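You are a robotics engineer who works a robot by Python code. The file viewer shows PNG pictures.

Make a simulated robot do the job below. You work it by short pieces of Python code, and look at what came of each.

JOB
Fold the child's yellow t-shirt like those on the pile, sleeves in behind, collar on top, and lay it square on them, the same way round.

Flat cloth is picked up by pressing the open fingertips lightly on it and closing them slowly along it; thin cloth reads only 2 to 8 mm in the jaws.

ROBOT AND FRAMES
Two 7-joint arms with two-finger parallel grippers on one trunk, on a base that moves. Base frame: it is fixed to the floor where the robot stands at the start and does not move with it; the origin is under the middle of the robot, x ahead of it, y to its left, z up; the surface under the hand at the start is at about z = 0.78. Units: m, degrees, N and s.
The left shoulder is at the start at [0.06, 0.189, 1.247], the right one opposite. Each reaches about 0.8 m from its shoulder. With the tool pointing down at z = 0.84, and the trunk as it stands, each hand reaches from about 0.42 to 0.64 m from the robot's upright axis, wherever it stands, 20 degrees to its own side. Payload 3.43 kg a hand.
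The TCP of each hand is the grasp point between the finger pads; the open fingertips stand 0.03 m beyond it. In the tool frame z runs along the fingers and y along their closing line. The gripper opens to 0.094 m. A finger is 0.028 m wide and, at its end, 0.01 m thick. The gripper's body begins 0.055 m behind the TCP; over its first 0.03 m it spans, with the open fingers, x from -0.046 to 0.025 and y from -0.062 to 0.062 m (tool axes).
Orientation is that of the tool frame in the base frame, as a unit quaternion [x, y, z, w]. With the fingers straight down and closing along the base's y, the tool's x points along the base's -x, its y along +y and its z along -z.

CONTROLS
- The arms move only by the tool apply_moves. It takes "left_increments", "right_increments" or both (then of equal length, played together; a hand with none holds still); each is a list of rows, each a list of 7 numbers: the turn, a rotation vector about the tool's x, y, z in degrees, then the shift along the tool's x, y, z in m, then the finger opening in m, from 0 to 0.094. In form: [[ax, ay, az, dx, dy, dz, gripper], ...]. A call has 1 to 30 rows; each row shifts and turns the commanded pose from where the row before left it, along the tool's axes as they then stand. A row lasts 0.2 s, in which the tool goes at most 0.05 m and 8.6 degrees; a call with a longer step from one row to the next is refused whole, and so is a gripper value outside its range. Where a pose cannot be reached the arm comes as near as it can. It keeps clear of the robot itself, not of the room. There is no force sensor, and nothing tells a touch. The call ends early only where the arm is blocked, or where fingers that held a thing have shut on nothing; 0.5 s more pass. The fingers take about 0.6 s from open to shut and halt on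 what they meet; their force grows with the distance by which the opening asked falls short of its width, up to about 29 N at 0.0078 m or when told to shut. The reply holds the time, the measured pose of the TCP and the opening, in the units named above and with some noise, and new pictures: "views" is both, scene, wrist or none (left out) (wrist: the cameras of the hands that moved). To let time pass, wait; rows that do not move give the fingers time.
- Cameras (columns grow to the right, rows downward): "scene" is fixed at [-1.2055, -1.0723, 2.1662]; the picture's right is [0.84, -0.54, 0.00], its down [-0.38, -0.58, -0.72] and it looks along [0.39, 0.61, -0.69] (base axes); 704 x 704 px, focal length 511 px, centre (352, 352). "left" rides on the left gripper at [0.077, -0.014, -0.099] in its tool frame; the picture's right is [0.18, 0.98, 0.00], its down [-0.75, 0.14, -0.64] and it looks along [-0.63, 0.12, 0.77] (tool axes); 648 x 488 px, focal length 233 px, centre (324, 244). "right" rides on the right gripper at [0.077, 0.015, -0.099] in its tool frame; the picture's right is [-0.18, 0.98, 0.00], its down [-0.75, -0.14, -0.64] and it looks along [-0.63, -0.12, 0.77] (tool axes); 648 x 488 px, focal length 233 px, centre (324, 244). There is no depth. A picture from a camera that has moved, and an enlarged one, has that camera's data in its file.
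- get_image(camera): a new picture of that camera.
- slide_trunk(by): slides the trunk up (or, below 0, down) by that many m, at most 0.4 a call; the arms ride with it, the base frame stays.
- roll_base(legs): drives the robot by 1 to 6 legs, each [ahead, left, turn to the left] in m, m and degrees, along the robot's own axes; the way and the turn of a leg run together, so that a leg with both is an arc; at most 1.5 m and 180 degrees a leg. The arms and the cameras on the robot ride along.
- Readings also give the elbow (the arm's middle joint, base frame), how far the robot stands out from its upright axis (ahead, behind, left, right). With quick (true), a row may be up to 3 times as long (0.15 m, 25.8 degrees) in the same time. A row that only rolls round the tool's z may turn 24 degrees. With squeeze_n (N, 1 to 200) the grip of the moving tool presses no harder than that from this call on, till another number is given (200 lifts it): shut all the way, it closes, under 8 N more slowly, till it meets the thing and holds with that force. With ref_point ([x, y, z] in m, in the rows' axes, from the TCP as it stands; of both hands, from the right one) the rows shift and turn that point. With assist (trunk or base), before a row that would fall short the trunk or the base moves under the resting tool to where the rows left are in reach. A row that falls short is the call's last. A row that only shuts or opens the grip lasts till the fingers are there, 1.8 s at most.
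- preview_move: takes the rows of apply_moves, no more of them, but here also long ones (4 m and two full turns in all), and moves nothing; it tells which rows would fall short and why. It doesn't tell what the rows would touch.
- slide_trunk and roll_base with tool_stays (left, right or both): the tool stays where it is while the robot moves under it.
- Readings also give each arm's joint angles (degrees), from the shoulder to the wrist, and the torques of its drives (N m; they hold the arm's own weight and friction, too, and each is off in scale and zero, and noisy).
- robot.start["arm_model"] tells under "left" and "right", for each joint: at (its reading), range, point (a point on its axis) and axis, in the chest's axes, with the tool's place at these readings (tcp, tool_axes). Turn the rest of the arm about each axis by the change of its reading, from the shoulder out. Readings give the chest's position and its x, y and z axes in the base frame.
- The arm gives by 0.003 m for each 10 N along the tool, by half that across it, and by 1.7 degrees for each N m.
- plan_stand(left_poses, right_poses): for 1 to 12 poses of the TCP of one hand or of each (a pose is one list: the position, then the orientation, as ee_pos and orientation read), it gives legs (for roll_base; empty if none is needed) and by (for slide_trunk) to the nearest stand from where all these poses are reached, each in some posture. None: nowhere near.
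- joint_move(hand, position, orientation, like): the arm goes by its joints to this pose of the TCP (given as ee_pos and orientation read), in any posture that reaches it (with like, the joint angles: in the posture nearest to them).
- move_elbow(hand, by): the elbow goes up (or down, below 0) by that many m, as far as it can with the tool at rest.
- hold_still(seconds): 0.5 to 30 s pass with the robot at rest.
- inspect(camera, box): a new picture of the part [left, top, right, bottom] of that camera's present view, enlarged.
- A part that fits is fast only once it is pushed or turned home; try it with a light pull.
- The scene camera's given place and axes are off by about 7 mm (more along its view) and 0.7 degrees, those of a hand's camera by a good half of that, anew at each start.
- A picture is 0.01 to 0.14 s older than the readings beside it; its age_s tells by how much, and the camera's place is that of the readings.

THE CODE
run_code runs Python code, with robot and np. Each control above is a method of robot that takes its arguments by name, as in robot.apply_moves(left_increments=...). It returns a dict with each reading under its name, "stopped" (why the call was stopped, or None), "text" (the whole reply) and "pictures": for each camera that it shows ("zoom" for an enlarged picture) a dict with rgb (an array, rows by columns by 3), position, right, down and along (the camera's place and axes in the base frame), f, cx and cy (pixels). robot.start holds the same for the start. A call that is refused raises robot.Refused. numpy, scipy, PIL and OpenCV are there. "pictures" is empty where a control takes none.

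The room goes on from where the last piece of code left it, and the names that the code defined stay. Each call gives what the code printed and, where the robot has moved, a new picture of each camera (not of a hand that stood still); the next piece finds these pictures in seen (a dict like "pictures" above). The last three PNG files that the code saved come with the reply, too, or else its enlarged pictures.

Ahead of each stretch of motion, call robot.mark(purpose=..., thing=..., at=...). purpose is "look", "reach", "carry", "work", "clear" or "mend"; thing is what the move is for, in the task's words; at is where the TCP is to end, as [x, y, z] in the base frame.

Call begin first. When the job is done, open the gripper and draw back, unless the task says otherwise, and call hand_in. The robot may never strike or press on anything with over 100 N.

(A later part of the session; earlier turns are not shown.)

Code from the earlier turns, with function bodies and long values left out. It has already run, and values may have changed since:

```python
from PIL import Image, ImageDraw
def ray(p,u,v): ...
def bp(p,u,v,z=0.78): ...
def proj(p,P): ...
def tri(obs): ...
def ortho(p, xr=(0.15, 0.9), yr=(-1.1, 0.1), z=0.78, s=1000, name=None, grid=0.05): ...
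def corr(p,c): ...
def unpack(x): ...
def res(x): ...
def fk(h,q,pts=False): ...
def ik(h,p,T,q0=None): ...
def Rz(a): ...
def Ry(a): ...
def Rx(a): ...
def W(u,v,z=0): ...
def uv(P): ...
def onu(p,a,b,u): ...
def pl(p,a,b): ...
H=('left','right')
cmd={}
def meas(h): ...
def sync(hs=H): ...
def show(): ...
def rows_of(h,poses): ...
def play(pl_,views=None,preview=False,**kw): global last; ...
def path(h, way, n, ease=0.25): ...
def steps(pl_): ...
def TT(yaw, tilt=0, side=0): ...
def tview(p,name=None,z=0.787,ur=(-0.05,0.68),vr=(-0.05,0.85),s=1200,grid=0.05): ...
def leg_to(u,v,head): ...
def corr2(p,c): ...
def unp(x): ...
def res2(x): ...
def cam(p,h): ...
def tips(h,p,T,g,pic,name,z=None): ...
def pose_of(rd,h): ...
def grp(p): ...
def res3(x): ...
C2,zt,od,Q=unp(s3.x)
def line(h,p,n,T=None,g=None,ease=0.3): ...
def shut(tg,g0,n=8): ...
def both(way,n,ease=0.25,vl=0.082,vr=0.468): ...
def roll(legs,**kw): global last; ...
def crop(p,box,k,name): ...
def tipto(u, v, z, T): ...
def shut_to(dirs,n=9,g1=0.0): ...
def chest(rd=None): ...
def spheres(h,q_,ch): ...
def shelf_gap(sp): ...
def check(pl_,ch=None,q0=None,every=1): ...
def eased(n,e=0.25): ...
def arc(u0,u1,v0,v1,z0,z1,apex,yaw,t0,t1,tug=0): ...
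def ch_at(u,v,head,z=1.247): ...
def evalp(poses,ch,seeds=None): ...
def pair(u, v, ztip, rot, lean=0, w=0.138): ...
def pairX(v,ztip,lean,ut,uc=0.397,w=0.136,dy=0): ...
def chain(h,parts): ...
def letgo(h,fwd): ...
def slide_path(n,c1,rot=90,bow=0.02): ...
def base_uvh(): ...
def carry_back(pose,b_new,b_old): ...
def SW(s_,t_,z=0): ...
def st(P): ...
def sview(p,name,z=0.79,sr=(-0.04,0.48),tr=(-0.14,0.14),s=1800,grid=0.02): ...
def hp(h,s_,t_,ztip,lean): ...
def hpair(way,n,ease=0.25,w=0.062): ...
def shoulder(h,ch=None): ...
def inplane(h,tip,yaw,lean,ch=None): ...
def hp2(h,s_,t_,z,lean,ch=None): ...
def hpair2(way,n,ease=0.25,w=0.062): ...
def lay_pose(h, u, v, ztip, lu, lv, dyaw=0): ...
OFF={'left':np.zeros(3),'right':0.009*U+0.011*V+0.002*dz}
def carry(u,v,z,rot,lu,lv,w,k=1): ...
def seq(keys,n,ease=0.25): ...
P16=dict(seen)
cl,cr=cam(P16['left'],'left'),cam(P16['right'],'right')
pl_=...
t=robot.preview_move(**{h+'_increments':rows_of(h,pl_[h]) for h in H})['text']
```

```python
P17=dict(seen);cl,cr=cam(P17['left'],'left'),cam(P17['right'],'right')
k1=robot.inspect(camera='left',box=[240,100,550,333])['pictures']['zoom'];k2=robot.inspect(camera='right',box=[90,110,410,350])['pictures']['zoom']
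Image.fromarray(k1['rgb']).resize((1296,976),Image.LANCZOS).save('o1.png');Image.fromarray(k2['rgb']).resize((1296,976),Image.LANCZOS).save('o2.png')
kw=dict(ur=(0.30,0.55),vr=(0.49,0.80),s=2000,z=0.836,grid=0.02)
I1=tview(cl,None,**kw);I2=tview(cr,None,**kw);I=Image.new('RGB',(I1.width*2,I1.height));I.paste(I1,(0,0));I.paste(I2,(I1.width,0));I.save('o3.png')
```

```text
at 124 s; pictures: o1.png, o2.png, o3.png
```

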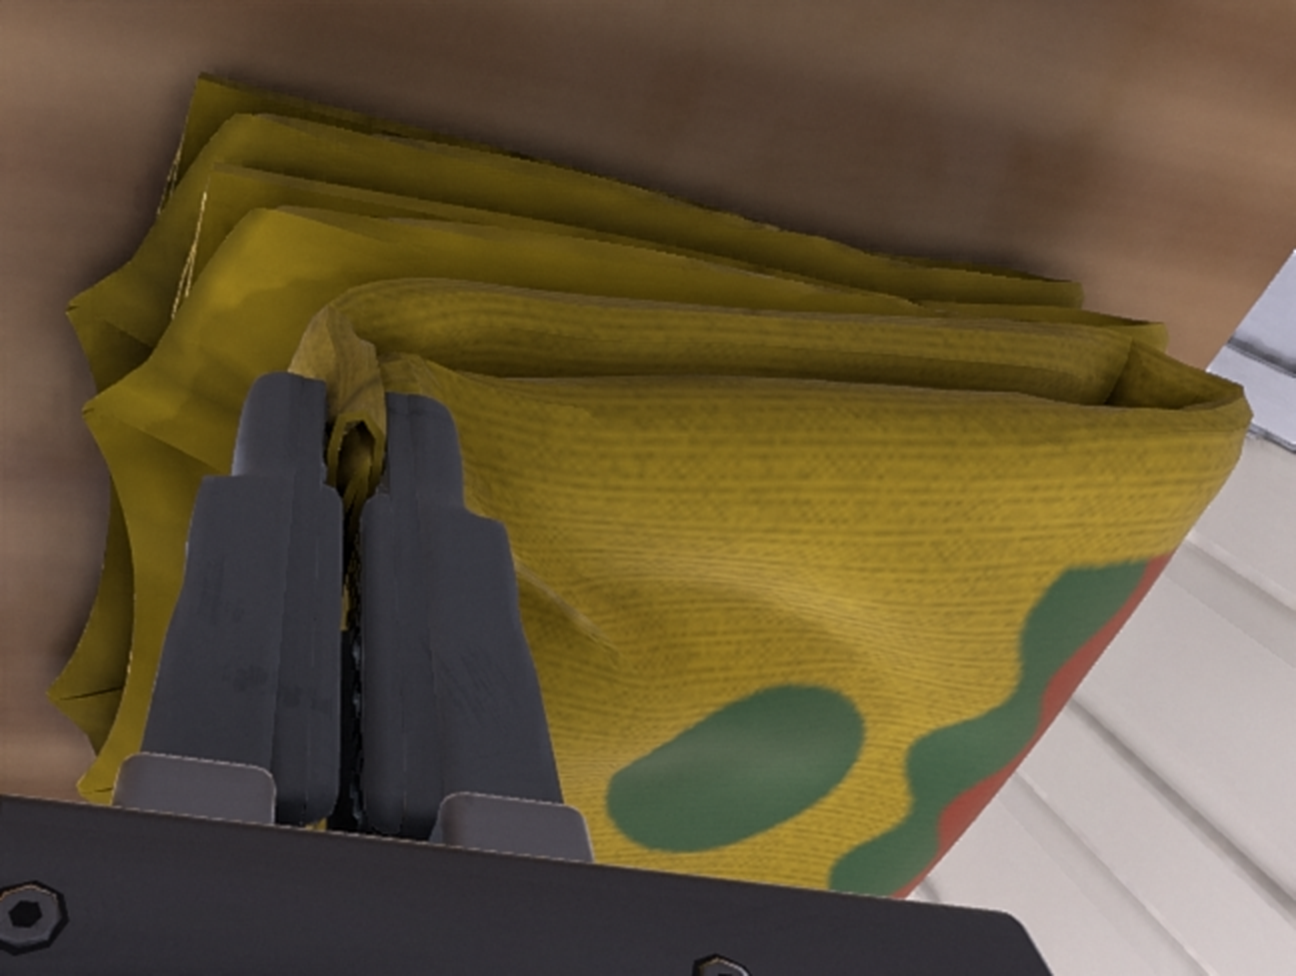

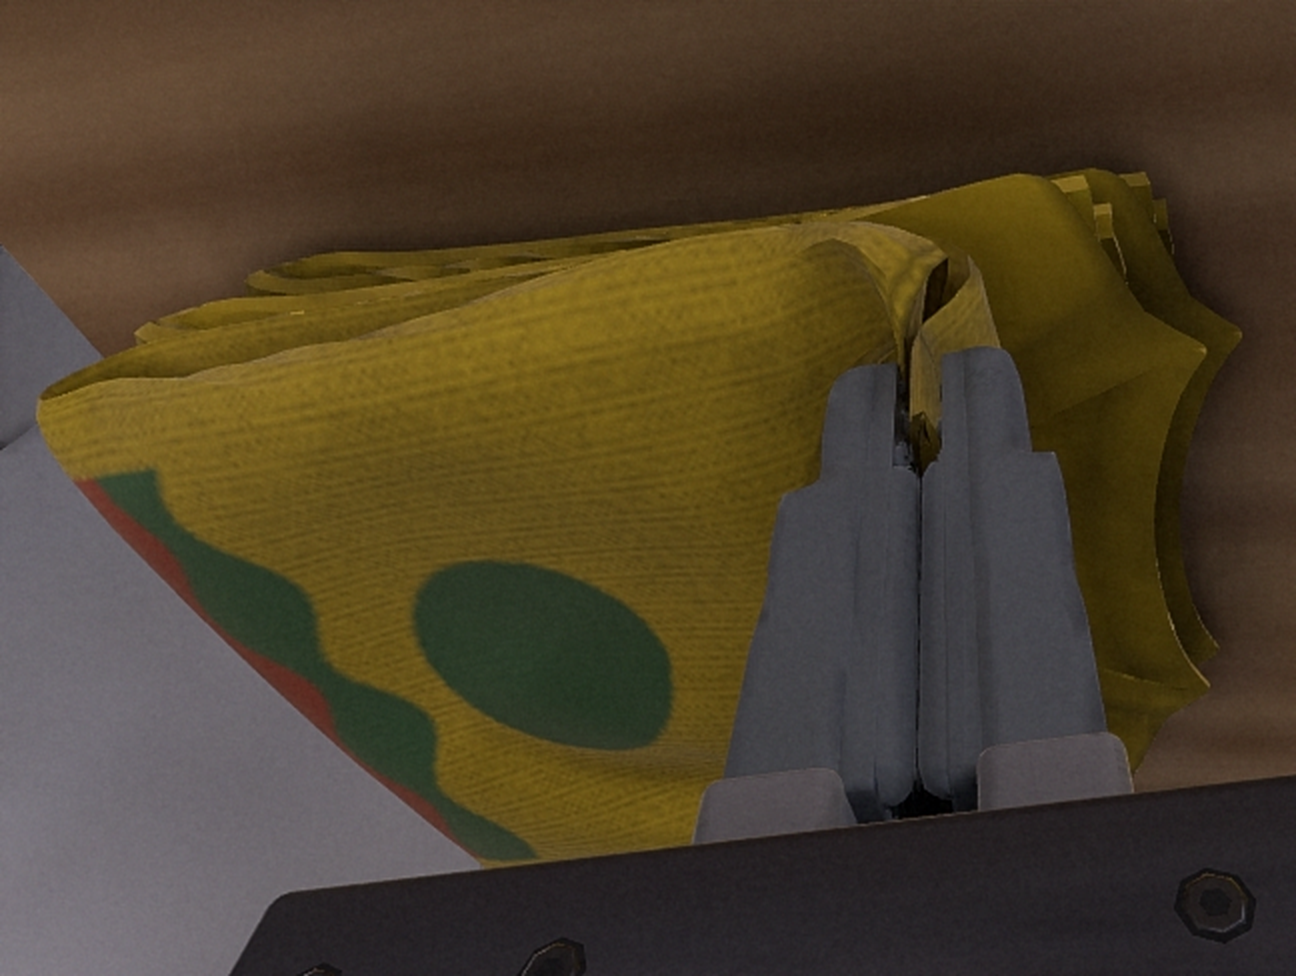

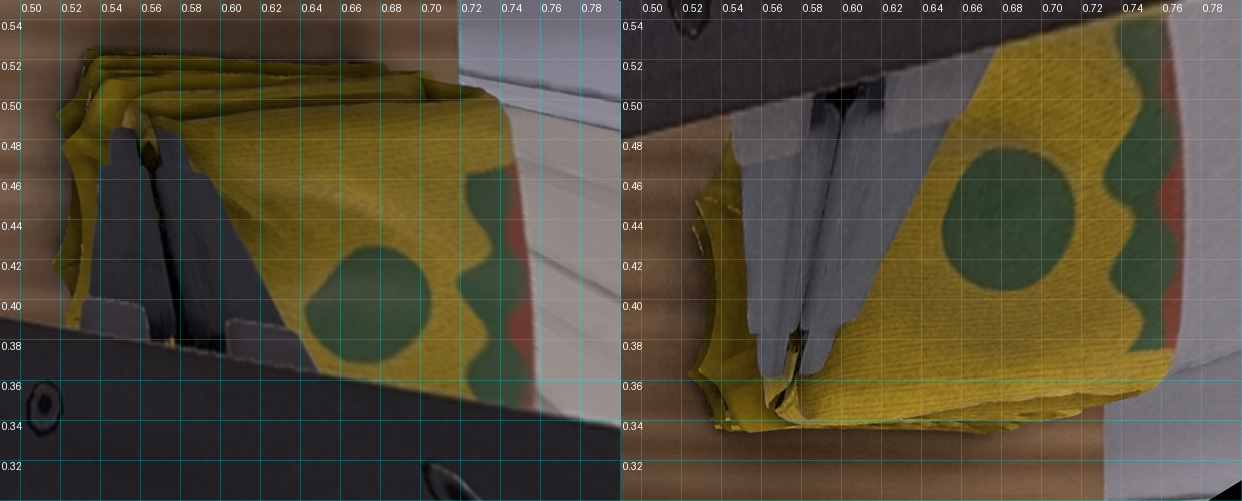

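```python
robot.mark(purpose='clear',thing="folded yellow t-shirt on the pile",at=[float(a) for a in W(0.47,0.52,1.0)])
ks=[(0.418,0.557,0.840,3,8,0.124,0.0),(0.418,0.553,0.840,3,8,0.124,0.018),(0.418,0.547,0.845,3,7,0.124,0.032),(0.418,0.541,0.858,3,6,0.125,0.044),(0.417,0.537,0.88,3,5,0.128,0.056),
    (0.413,0.535,0.91,3,4,0.134,0.07),(0.407,0.535,0.94,3,3,0.142,0.084),(0.401,0.535,0.962,3,2,0.15,0.094),(0.398,0.535,0.972,3,2,0.154,0.094)]
pl_={h:[(*carry(u,v,z,-89,lu,lv,w)[h][:2],g) for u,v,z,lu,lv,w,g in ks] for h in H}
t=robot.preview_move(**{h+'_increments':rows_of(h,pl_[h]) for h in H})['text'];print(t);check(pl_,every=2)
if t.startswith('every row is in reach'):
    play(pl_);show()
    a=robot.inspect(camera='scene',box=[634,320,704,400])
```

```text
every row is in reach
shelf gap 0.087 arm gap 0.024 ik err 0.0 {'left': array([  10.,   32.,   30.,   88.,   -0.,   27., -147.]), 'right': array([-48.,  56.,  -7.,  96.,  -4.,  32.,   9.])}
left uvz [0.474  0.5317 1.0013] err [ 0.7  0.9 -0.6] ang 0.3 open 0.094 q [10.5, 32.9, 28.8, 88.3, 0.7, 26.4, -148.4] tq [0.78, -9.46, -11.25, -2.43, 0.21, 0.04, 0.1]
right uvz [0.328  0.545  1.0044] err [-0.3  1.3  0.5] ang 0.2 open 0.094 q [-48.7, 55.2, -5.3, 95.3, -4.2, 32.1, 9.6] tq [0.31, -16.6, -10.27, -3.75, -0.08, -0.19, -0.04]
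t 126.6 base [0.1525, -0.4162, -45.7] [-0.0575  0.4114] chest z 1.2457 stopped None
at 127 s; pictures: scene, right, left, 178_zoom.png
```

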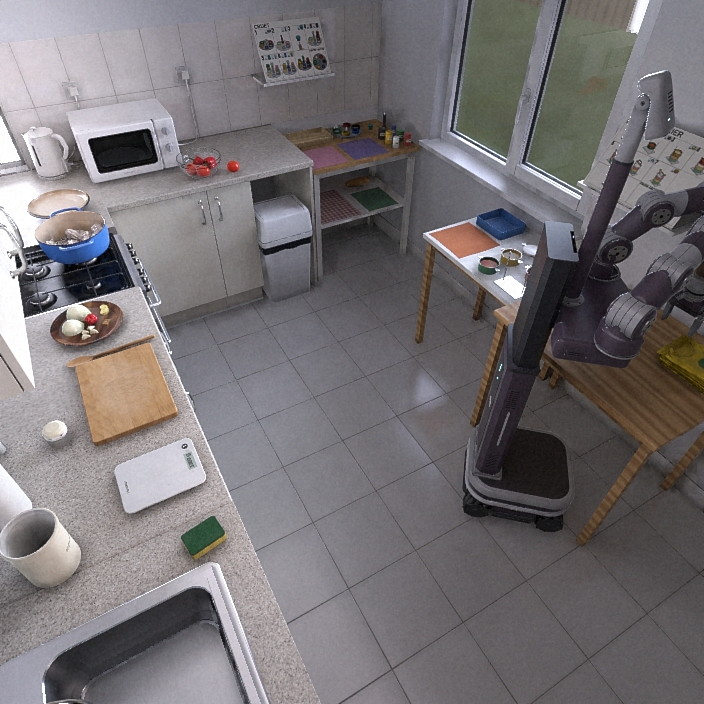

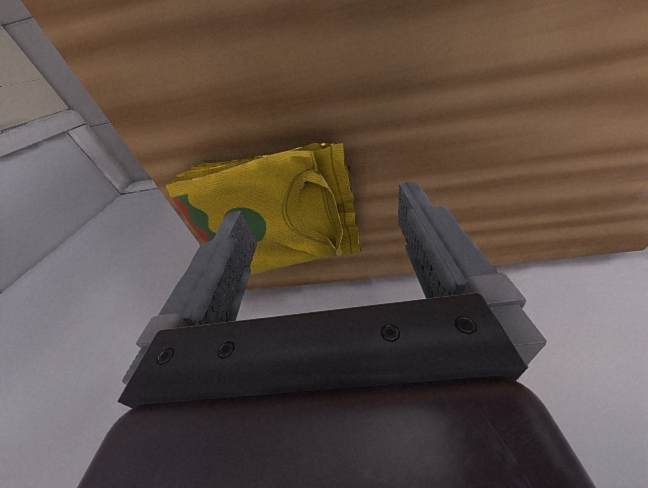

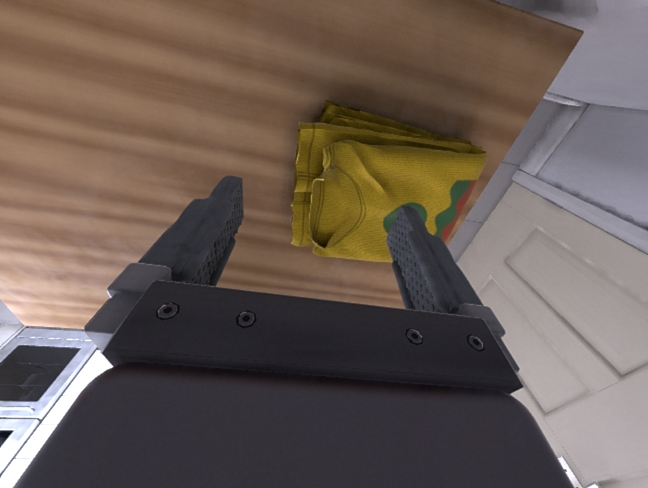

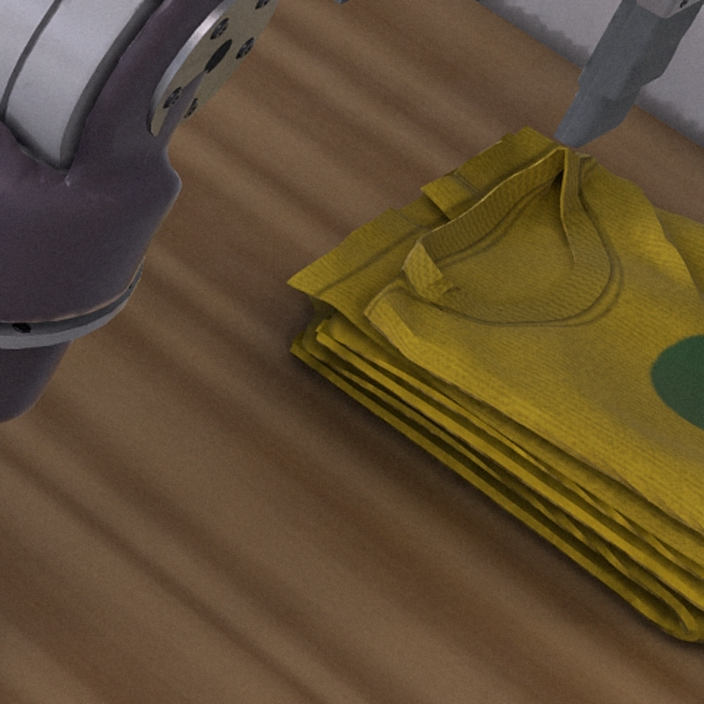

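```python
P18=dict(seen);s18=corr2(a['pictures']['zoom'],C2['s'])
k1=robot.inspect(camera='left',box=[270,90,510,271])['pictures']['zoom'];k2=robot.inspect(camera='right',box=[150,115,380,288])['pictures']['zoom']
Image.fromarray(k1['rgb']).resize((1296,976),Image.LANCZOS).save('o1.png');Image.fromarray(k2['rgb']).resize((1296,976),Image.LANCZOS).save('o2.png')
kw=dict(ur=(0.30,0.55),vr=(0.48,0.79),s=2000,z=0.83,grid=0.02)
I1=tview(cam(k1,'left'),None,**kw);I2=tview(cam(k2,'right'),None,**kw);I=Image.new('RGB',(I1.width*2,I1.height));I.paste(I1,(0,0));I.paste(I2,(I1.width,0));I.save('o3.png')
```

```text
at 127 s; pictures: o1.png, o2.png, o3.png
```

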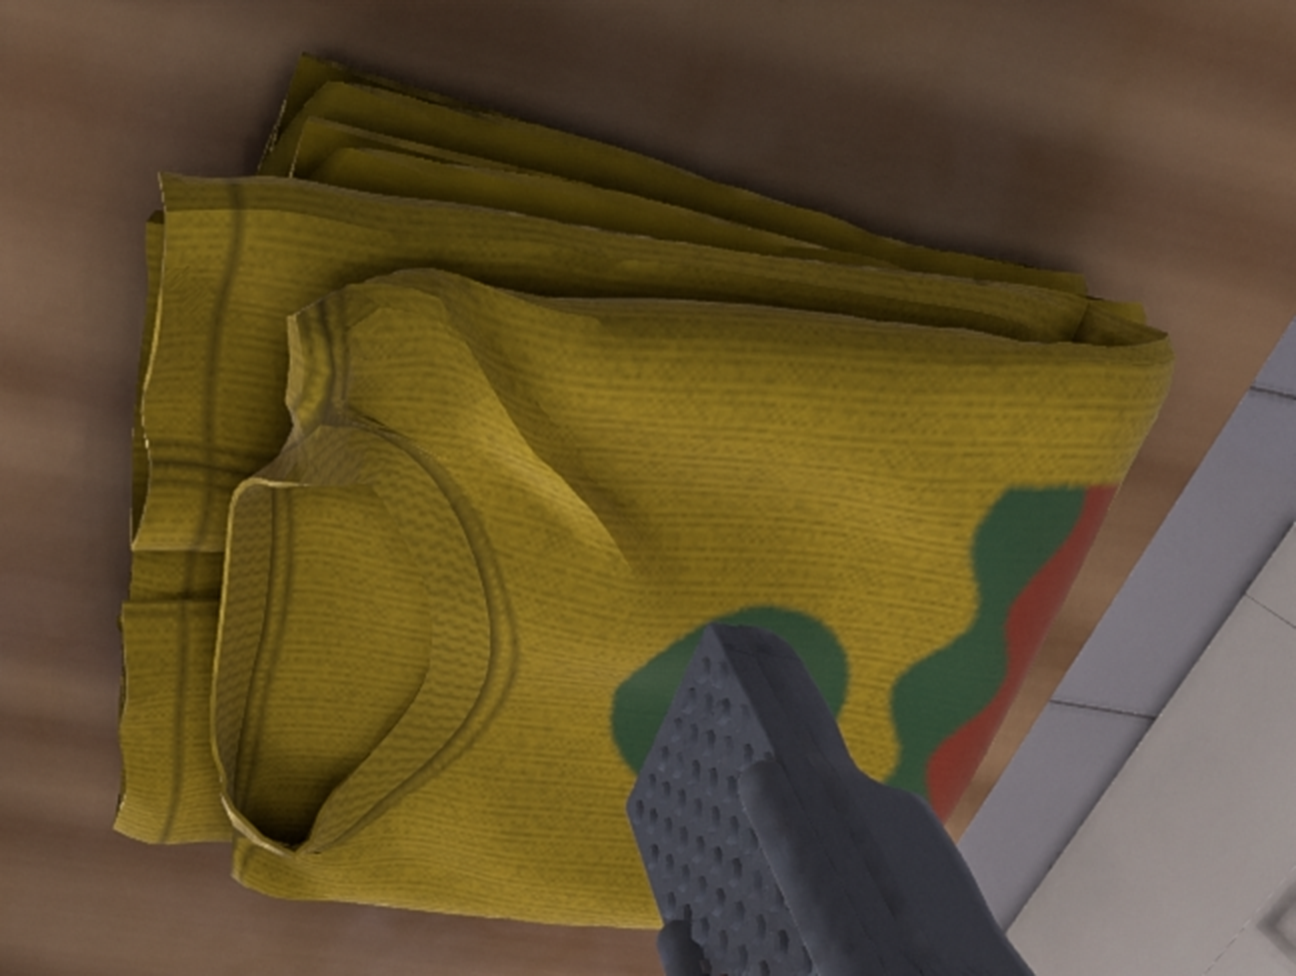

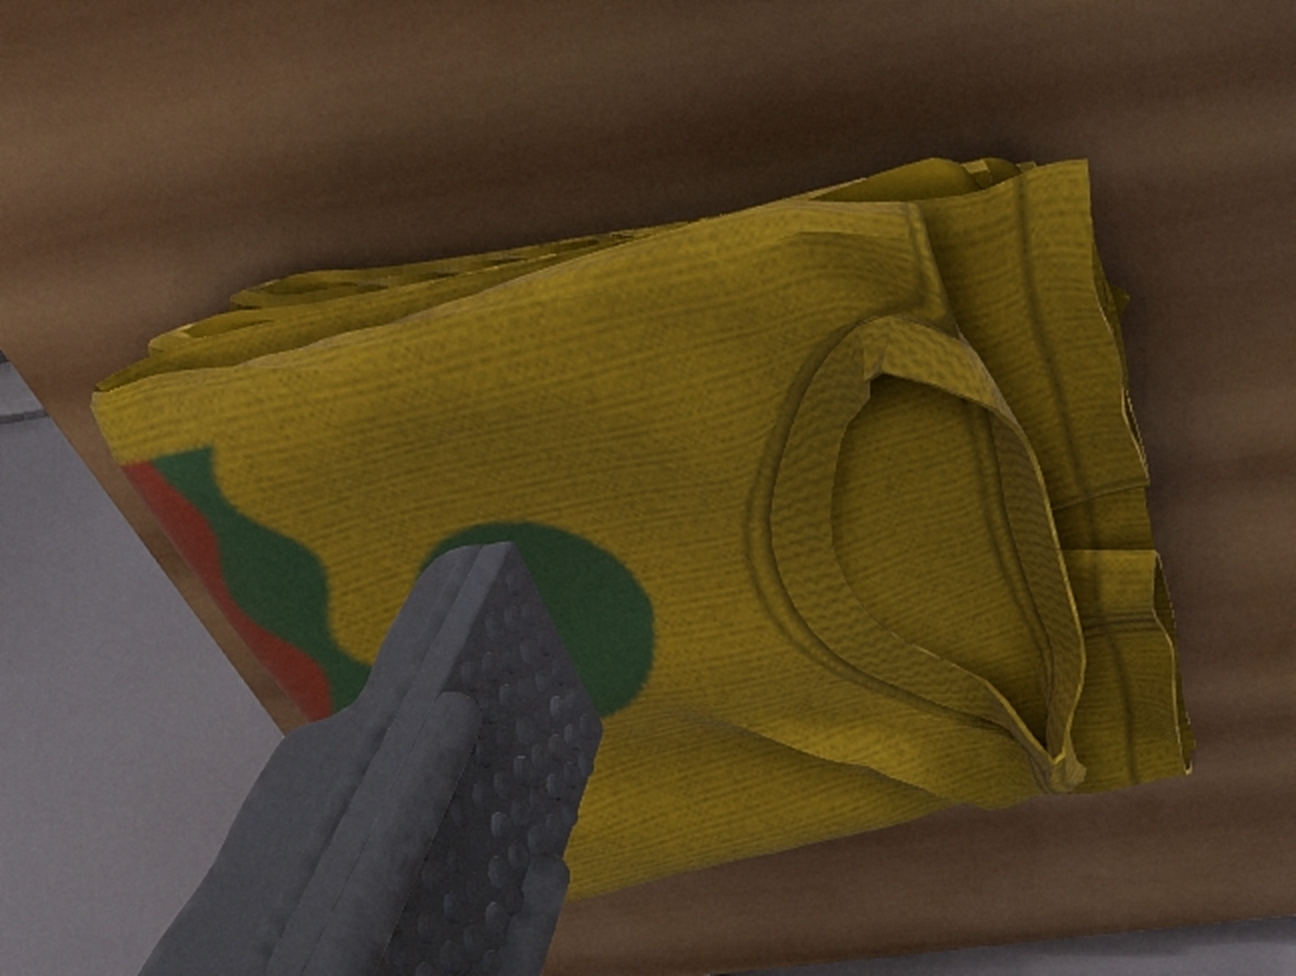

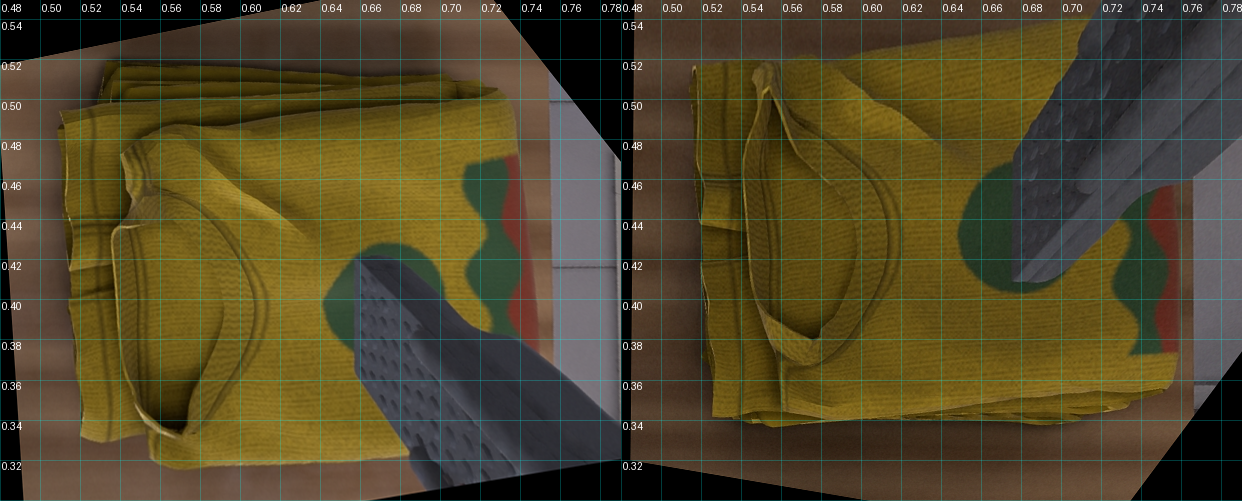

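```python
c1=cam(k1,'left');c2=dict(cam(k2,'right'));c2['position']=c2['position']-OFF['right']
for nme,(a1,b1),(a2,b2) in[('hem far',(162,175),(1190,770)),('hem near',(115,828),(1087,160)),('flap far',(133,548),(1157,550)),('flap near',(124,603),(1147,485)),
   ('shoulder near',(235,877),(915,205)),('neck tip far',(240,485),(1055,765)),('neck tip near',(297,852),(878,375)),('band top mid',(213,700),(1050,500)),('front collar mid',(495,660),(772,530)),('circle front',(612,715),(654,635)),('shoulder far',(290,317),(1072,790)),('wrinkle',(560,480),(830,765))]:
    X,e=tri([(c1,a1/2,b1/2),(c2,a2/2,b2/2)]);print('%-18s'%nme,uv(X),'%.4f'%e[0])
```

```text
hem far            [0.496  0.5079 0.8387] 0.0025
hem near           [0.3325 0.5174 0.8299] 0.0029
flap far           [0.4201 0.5117 0.8405] 0.0030
flap near          [0.4043 0.5119 0.8369] 0.0025
shoulder near      [0.3311 0.551  0.842 ] 0.0028
neck tip far       [0.4527 0.5356 0.8747] 0.0026
neck tip near      [0.356  0.5625 0.8596] 0.0025
band top mid       [0.393  0.5342 0.8551] 0.0034
front collar mid   [0.4046 0.6023 0.8343] 0.0037
circle front       [0.4098 0.626  0.862 ] 0.0017
shoulder far       [0.4801 0.5373 0.8569] 0.0005
wrinkle            [0.4598 0.5972 0.8586] 0.0013
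at 127 s; pictures: none, as the robot has not moved
```

```python
def Lp(u,v,z,yaw=-90):return W(u,v,z+0.03),TT(yaw)
pl_={'left':chain('left',[lambda:path('left',[(*Lp(0.445,0.57,0.955,-135),0.09,0.45),(*Lp(0.409,0.603,0.90,-96),0.086,0.85),(*Lp(0.405,0.602,0.872),0.085,1)],14,ease=0.15),
        lambda:path('left',[(*Lp(0.405,0.59,0.856),0.085,0.25),(*Lp(0.405,0.562,0.850),0.085,0.62),(*Lp(0.405,0.538,0.845),0.085,1)],7)]),
     'right':chain('right',[lambda:path('right',[(W(0.20,0.62,1.02),TT(0,8),0.094,1)],9),lambda:[(cmd['right'][0],cmd['right'][1],0.094)]*12])}
steps(pl_);check(pl_);play(pl_,preview=True)
```

```text
left max turn 7.9 max step 0.017
right max turn 0.7 max step 0.020
shelf gap 0.103 arm gap 0.047 ik err 0.0 {'left': array([  4.,  47.,  37.,  84.,  -1.,  12., -51.]), 'right': array([-36.,  33.,   6., 128.,  10.,   5., -16.])}
21 rows: every row is in reach
at 127 s; pictures: scene
```

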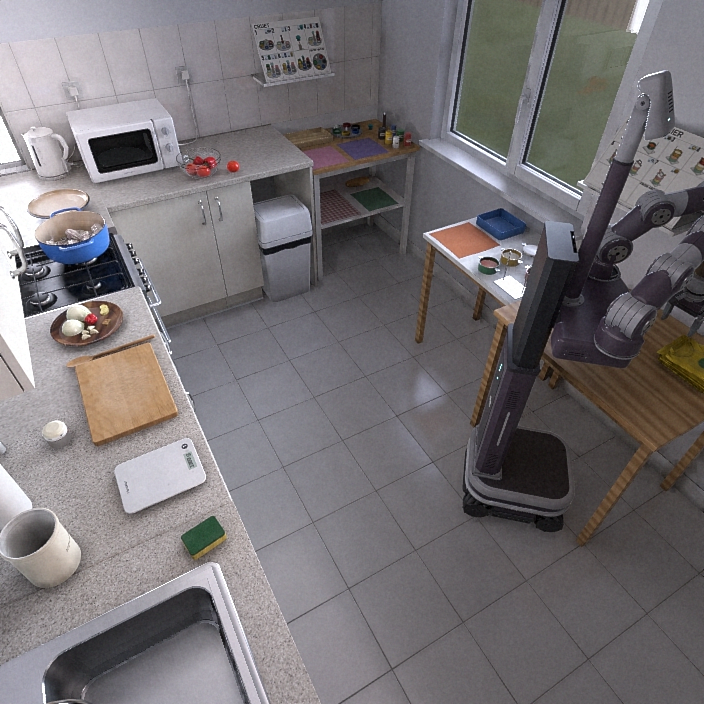

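```python
robot.mark(purpose='mend',thing="collar of the folded t-shirt: smooth the curled neck flat",at=[float(a) for a in W(0.405,0.538,0.86)])
play(pl_);show()
k3=robot.inspect(camera='left',box=[150,90,500,354]);k4=robot.inspect(camera='scene',box=[634,320,704,400])
```

```text
left uvz [0.4057 0.5387 0.8751] err [ 0.6 -0.7  0.1] ang 0.3 open 0.085 q [4.0, 46.8, 36.6, 84.3, 0.6, 12.3, -52.6] tq [0.85, -9.69, -9.13, -0.83, 0.05, 0.05, 0.14]
right uvz [0.1999 0.6197 1.0195] err [-0.1  0.3 -0.5] ang 0.2 open 0.094 q [-37.0, 33.3, 6.1, 127.5, 7.9, 5.1, -12.9] tq [0.19, -11.53, -8.16, -2.51, -0.03, -0.35, -0.07]
t 131.3 base [0.1525, -0.4162, -45.7] [-0.0575  0.4114] chest z 1.2458 stopped None
at 131 s; pictures: scene, right, left, 185_zoom.png, 186_zoom.png
```

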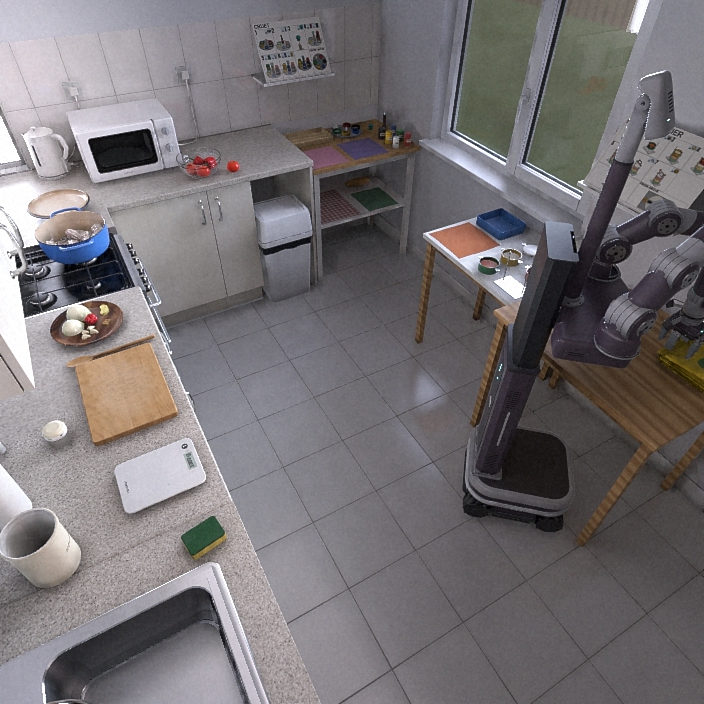

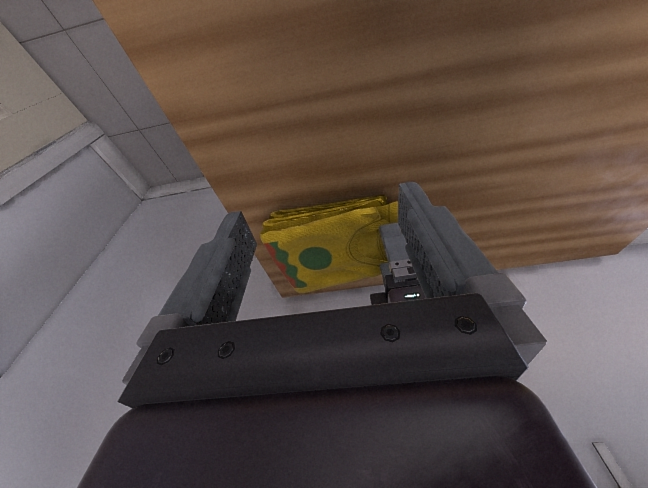

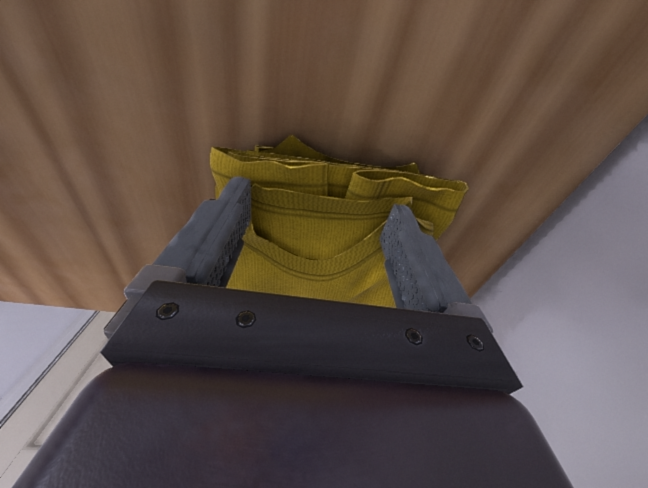

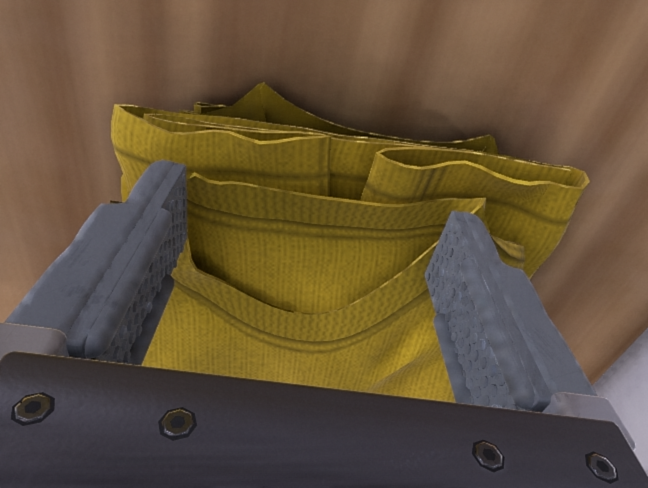

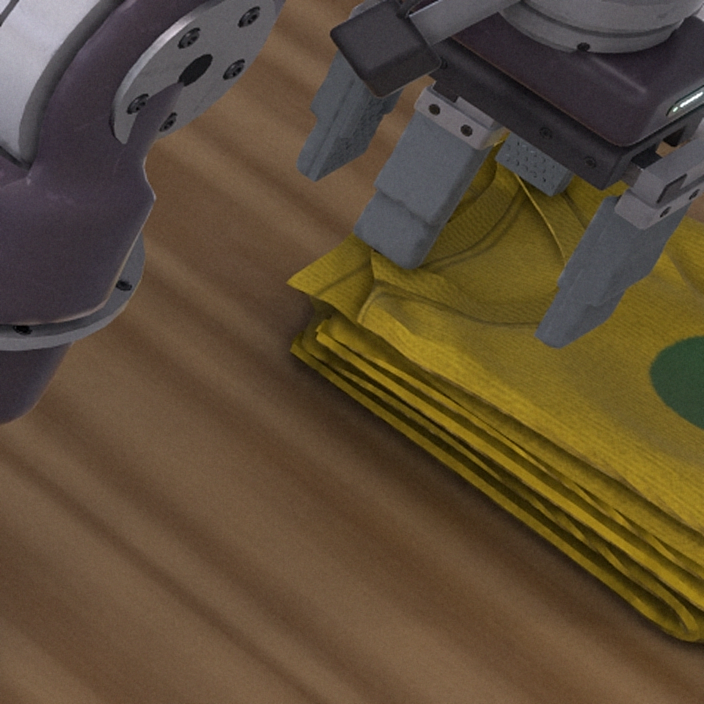

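```python
play({'left':path('left',[(*Lp(0.405,0.536,0.827),0.085,1)],4)});show()
robot.mark(purpose='clear',thing="folded yellow t-shirt on the pile",at=[float(a) for a in W(0.385,0.53,1.0)])
pl_={'left':path('left',[(*Lp(0.405,0.536,0.865),0.087,0.3),(*Lp(0.39,0.525,0.985),0.094,1)],8)}
check(pl_);play(pl_);show()
k3=robot.inspect(camera='left',box=[200,110,460,306])['pictures']['zoom'];k4=robot.inspect(camera='scene',box=[634,320,704,400])['pictures']['zoom'];k5=robot.inspect(camera='right',box=[245,175,425,311])['pictures']['zoom']
```

```text
left uvz [0.4053 0.5366 0.8577] err [ 0.3 -0.6  0.7] ang 0.3 open 0.085 q [4.2, 49.9, 36.9, 82.2, 0.7, 11.0, -52.9] tq [0.84, -9.16, -8.69, -0.88, 0.19, -0.04, 0.1]
right uvz [0.1997 0.6196 1.0196] err [-0.3  0.4 -0.4] ang 0.2 open 0.094 q [-37.0, 33.3, 6.1, 127.5, 7.9, 5.1, -12.9] tq [0.09, -11.24, -8.04, -2.8, 0.06, -0.33, -0.13]
t 134.2 base [0.1525, -0.4162, -45.7] [-0.0575  0.4114] chest z 1.2459 stopped None
shelf gap 0.108 arm gap 0.091 ik err 0.0 {'left': array([  4.,  22.,  33., 102.,  -0.,  23., -52.])}
left uvz [0.3908 0.5246 1.0154] err [0.8 0.3 0.4] ang 0.3 open 0.092 q [4.3, 21.8, 33.3, 101.5, 0.4, 23.3, -52.8] tq [0.39, -7.74, -10.13, -1.9, 0.16, 0.13, 0.14]
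right uvz [0.1998 0.6196 1.0196] err [-0.2  0.4 -0.4] ang 0.2 open 0.094 q [-37.0, 33.4, 6.1, 127.4, 7.9, 5.2, -13.0] tq [0.37, -11.36, -8.24, -2.48, -0.08, -0.37, -0.04]
t 136.5 base [0.1525, -0.4162, -45.7] [-0.0575  0.4114] chest z 1.2458 stopped None
at 136 s; pictures: scene, left, 190_zoom.png, 191_zoom.png, 192_zoom.png
```

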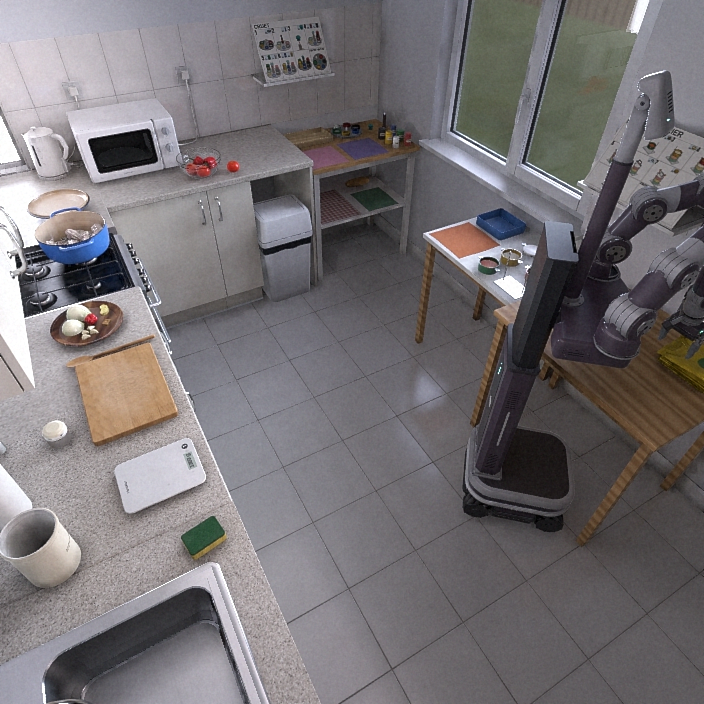

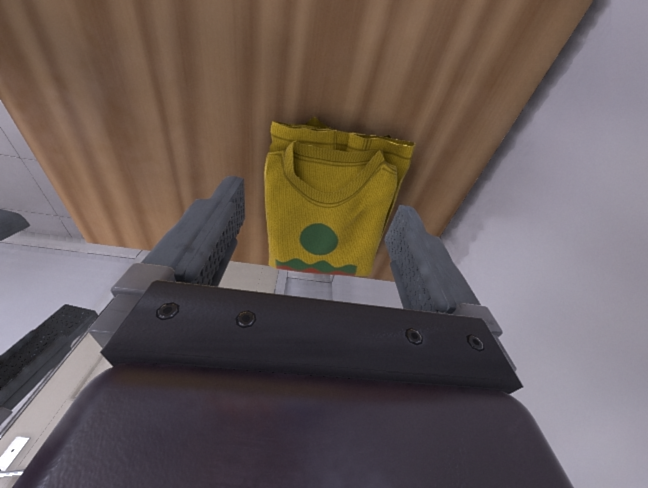

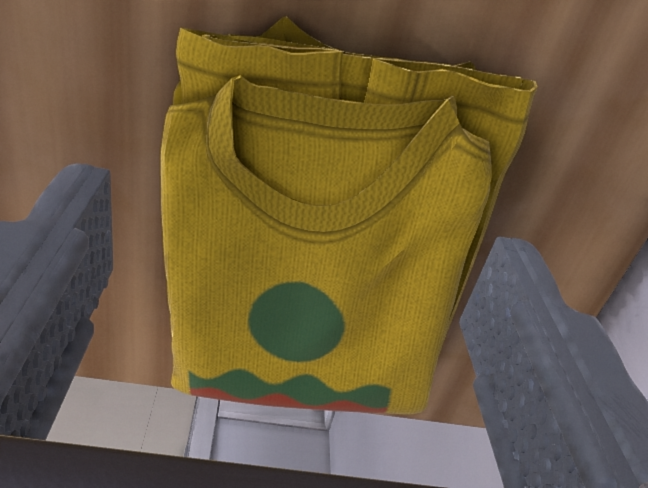

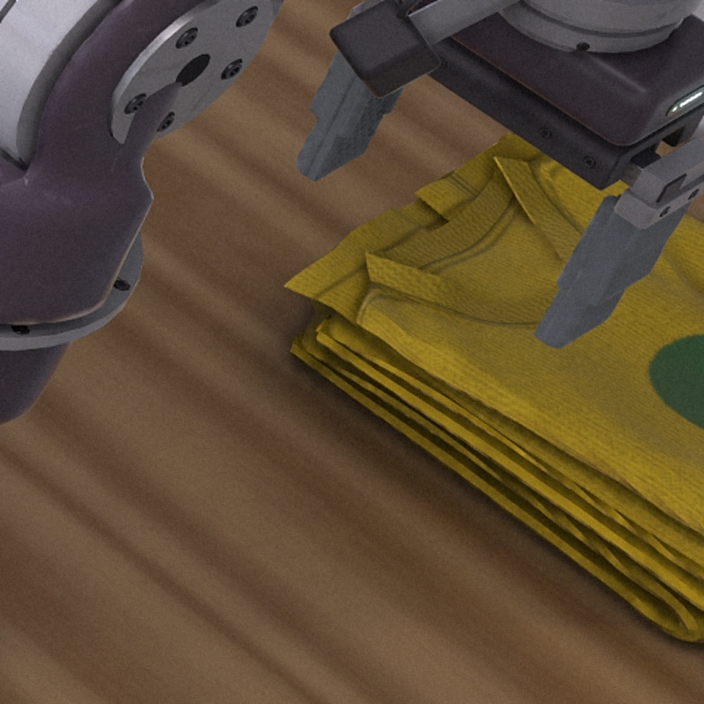

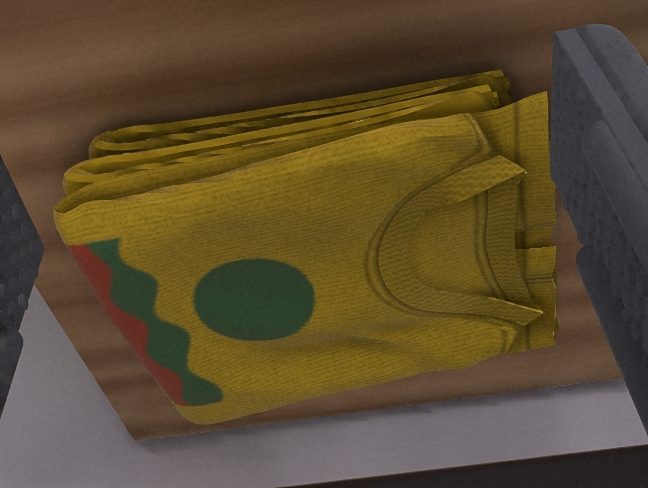

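```python
c1=cam(k3,'left');c2=dict(cam(k5,'right'));c2['position']=c2['position']-OFF['right'];Z={}
for nme,p1,p2 in[('hem near',(179,28),(549,91)),('hem far',(536,85),(557,344)),('shoulder near',(168,108),(470,113)),('shoulder far',(490,143),(508,352)),('neck near',(239,75),(527,174)),('neck far',(455,96),(543,314)),
   ('fold near',(173,390),(55,207)),('fold far',(422,412),(197,423)),('circle',(297,321),(254,299)),('print near',(190,372),(119,238)),('print far',(392,388),(222,400))]:
    X,e=tri([(c1,*p1),(c2,*p2)]);Z[nme]=uv(X);print('%-14s'%nme,uv(X),'%.4f'%e[0])
a_=(Z['hem near']+Z['hem far'])/2;b_=(Z['fold near']+Z['fold far'])/2;print('centre',(a_+b_)/2,'length',np.linalg.norm((b_-a_)[:2]),'angle',np.degrees(np.arctan2(*(b_-a_)[:2])))
I=tview(c1,None,ur=(0.28,0.56),vr=(0.47,0.79),s=2400,z=0.838,grid=0.02);D=ImageDraw.Draw(I)
D.line([((v-0.47)*2400,(0.56-u)*2400) for u,v in[(0.326,0.544),(0.365,0.525),(0.467,0.524),(0.504,0.545),(0.508,0.728),(0.42,0.737),(0.337,0.727),(0.326,0.544)]],fill='red',width=2);I.save('o1.png')
```

```text
hem near       [0.3288 0.517  0.8307] 0.0045
hem far        [0.4882 0.5066 0.8461] 0.0032
shoulder near  [0.327  0.5502 0.8387] 0.0044
shoulder far   [0.476  0.5336 0.8544] 0.0020
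neck near      [0.3587 0.5275 0.8459] 0.0037
neck far       [0.4536 0.5168 0.8504] 0.0033
fold near      [0.3386 0.7301 0.8445] 0.0057
fold far       [0.4994 0.7062 0.8593] 0.0029
circle         [0.4083 0.6549 0.8514] 0.0029
print near     [0.3503 0.703  0.8557] 0.0037
print far      [0.473  0.6855 0.8633] 0.0027
centre [0.4137 0.615  0.8452] length 0.20663224350760256 angle 2.9138689022089608
at 136 s; pictures: o1.png
```

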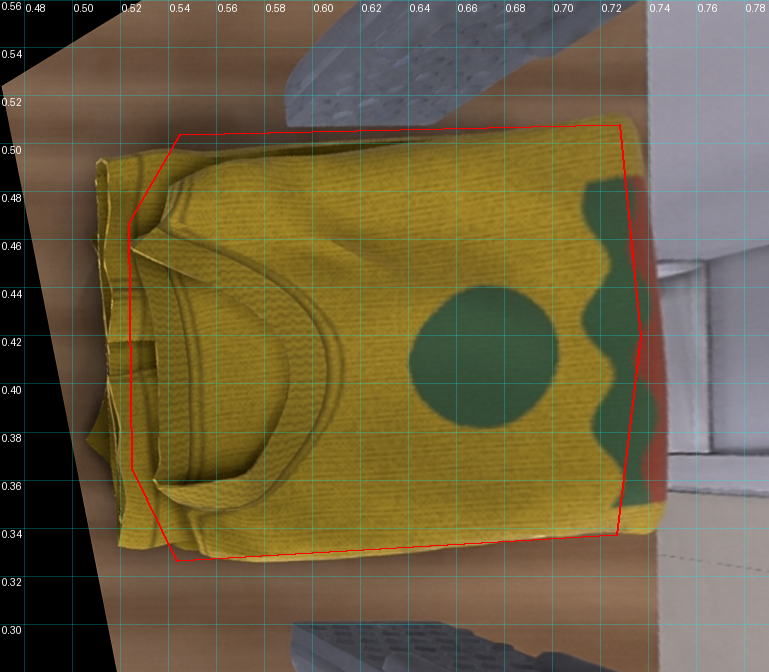

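Request:
hand_in()

```text
Handed in.
```

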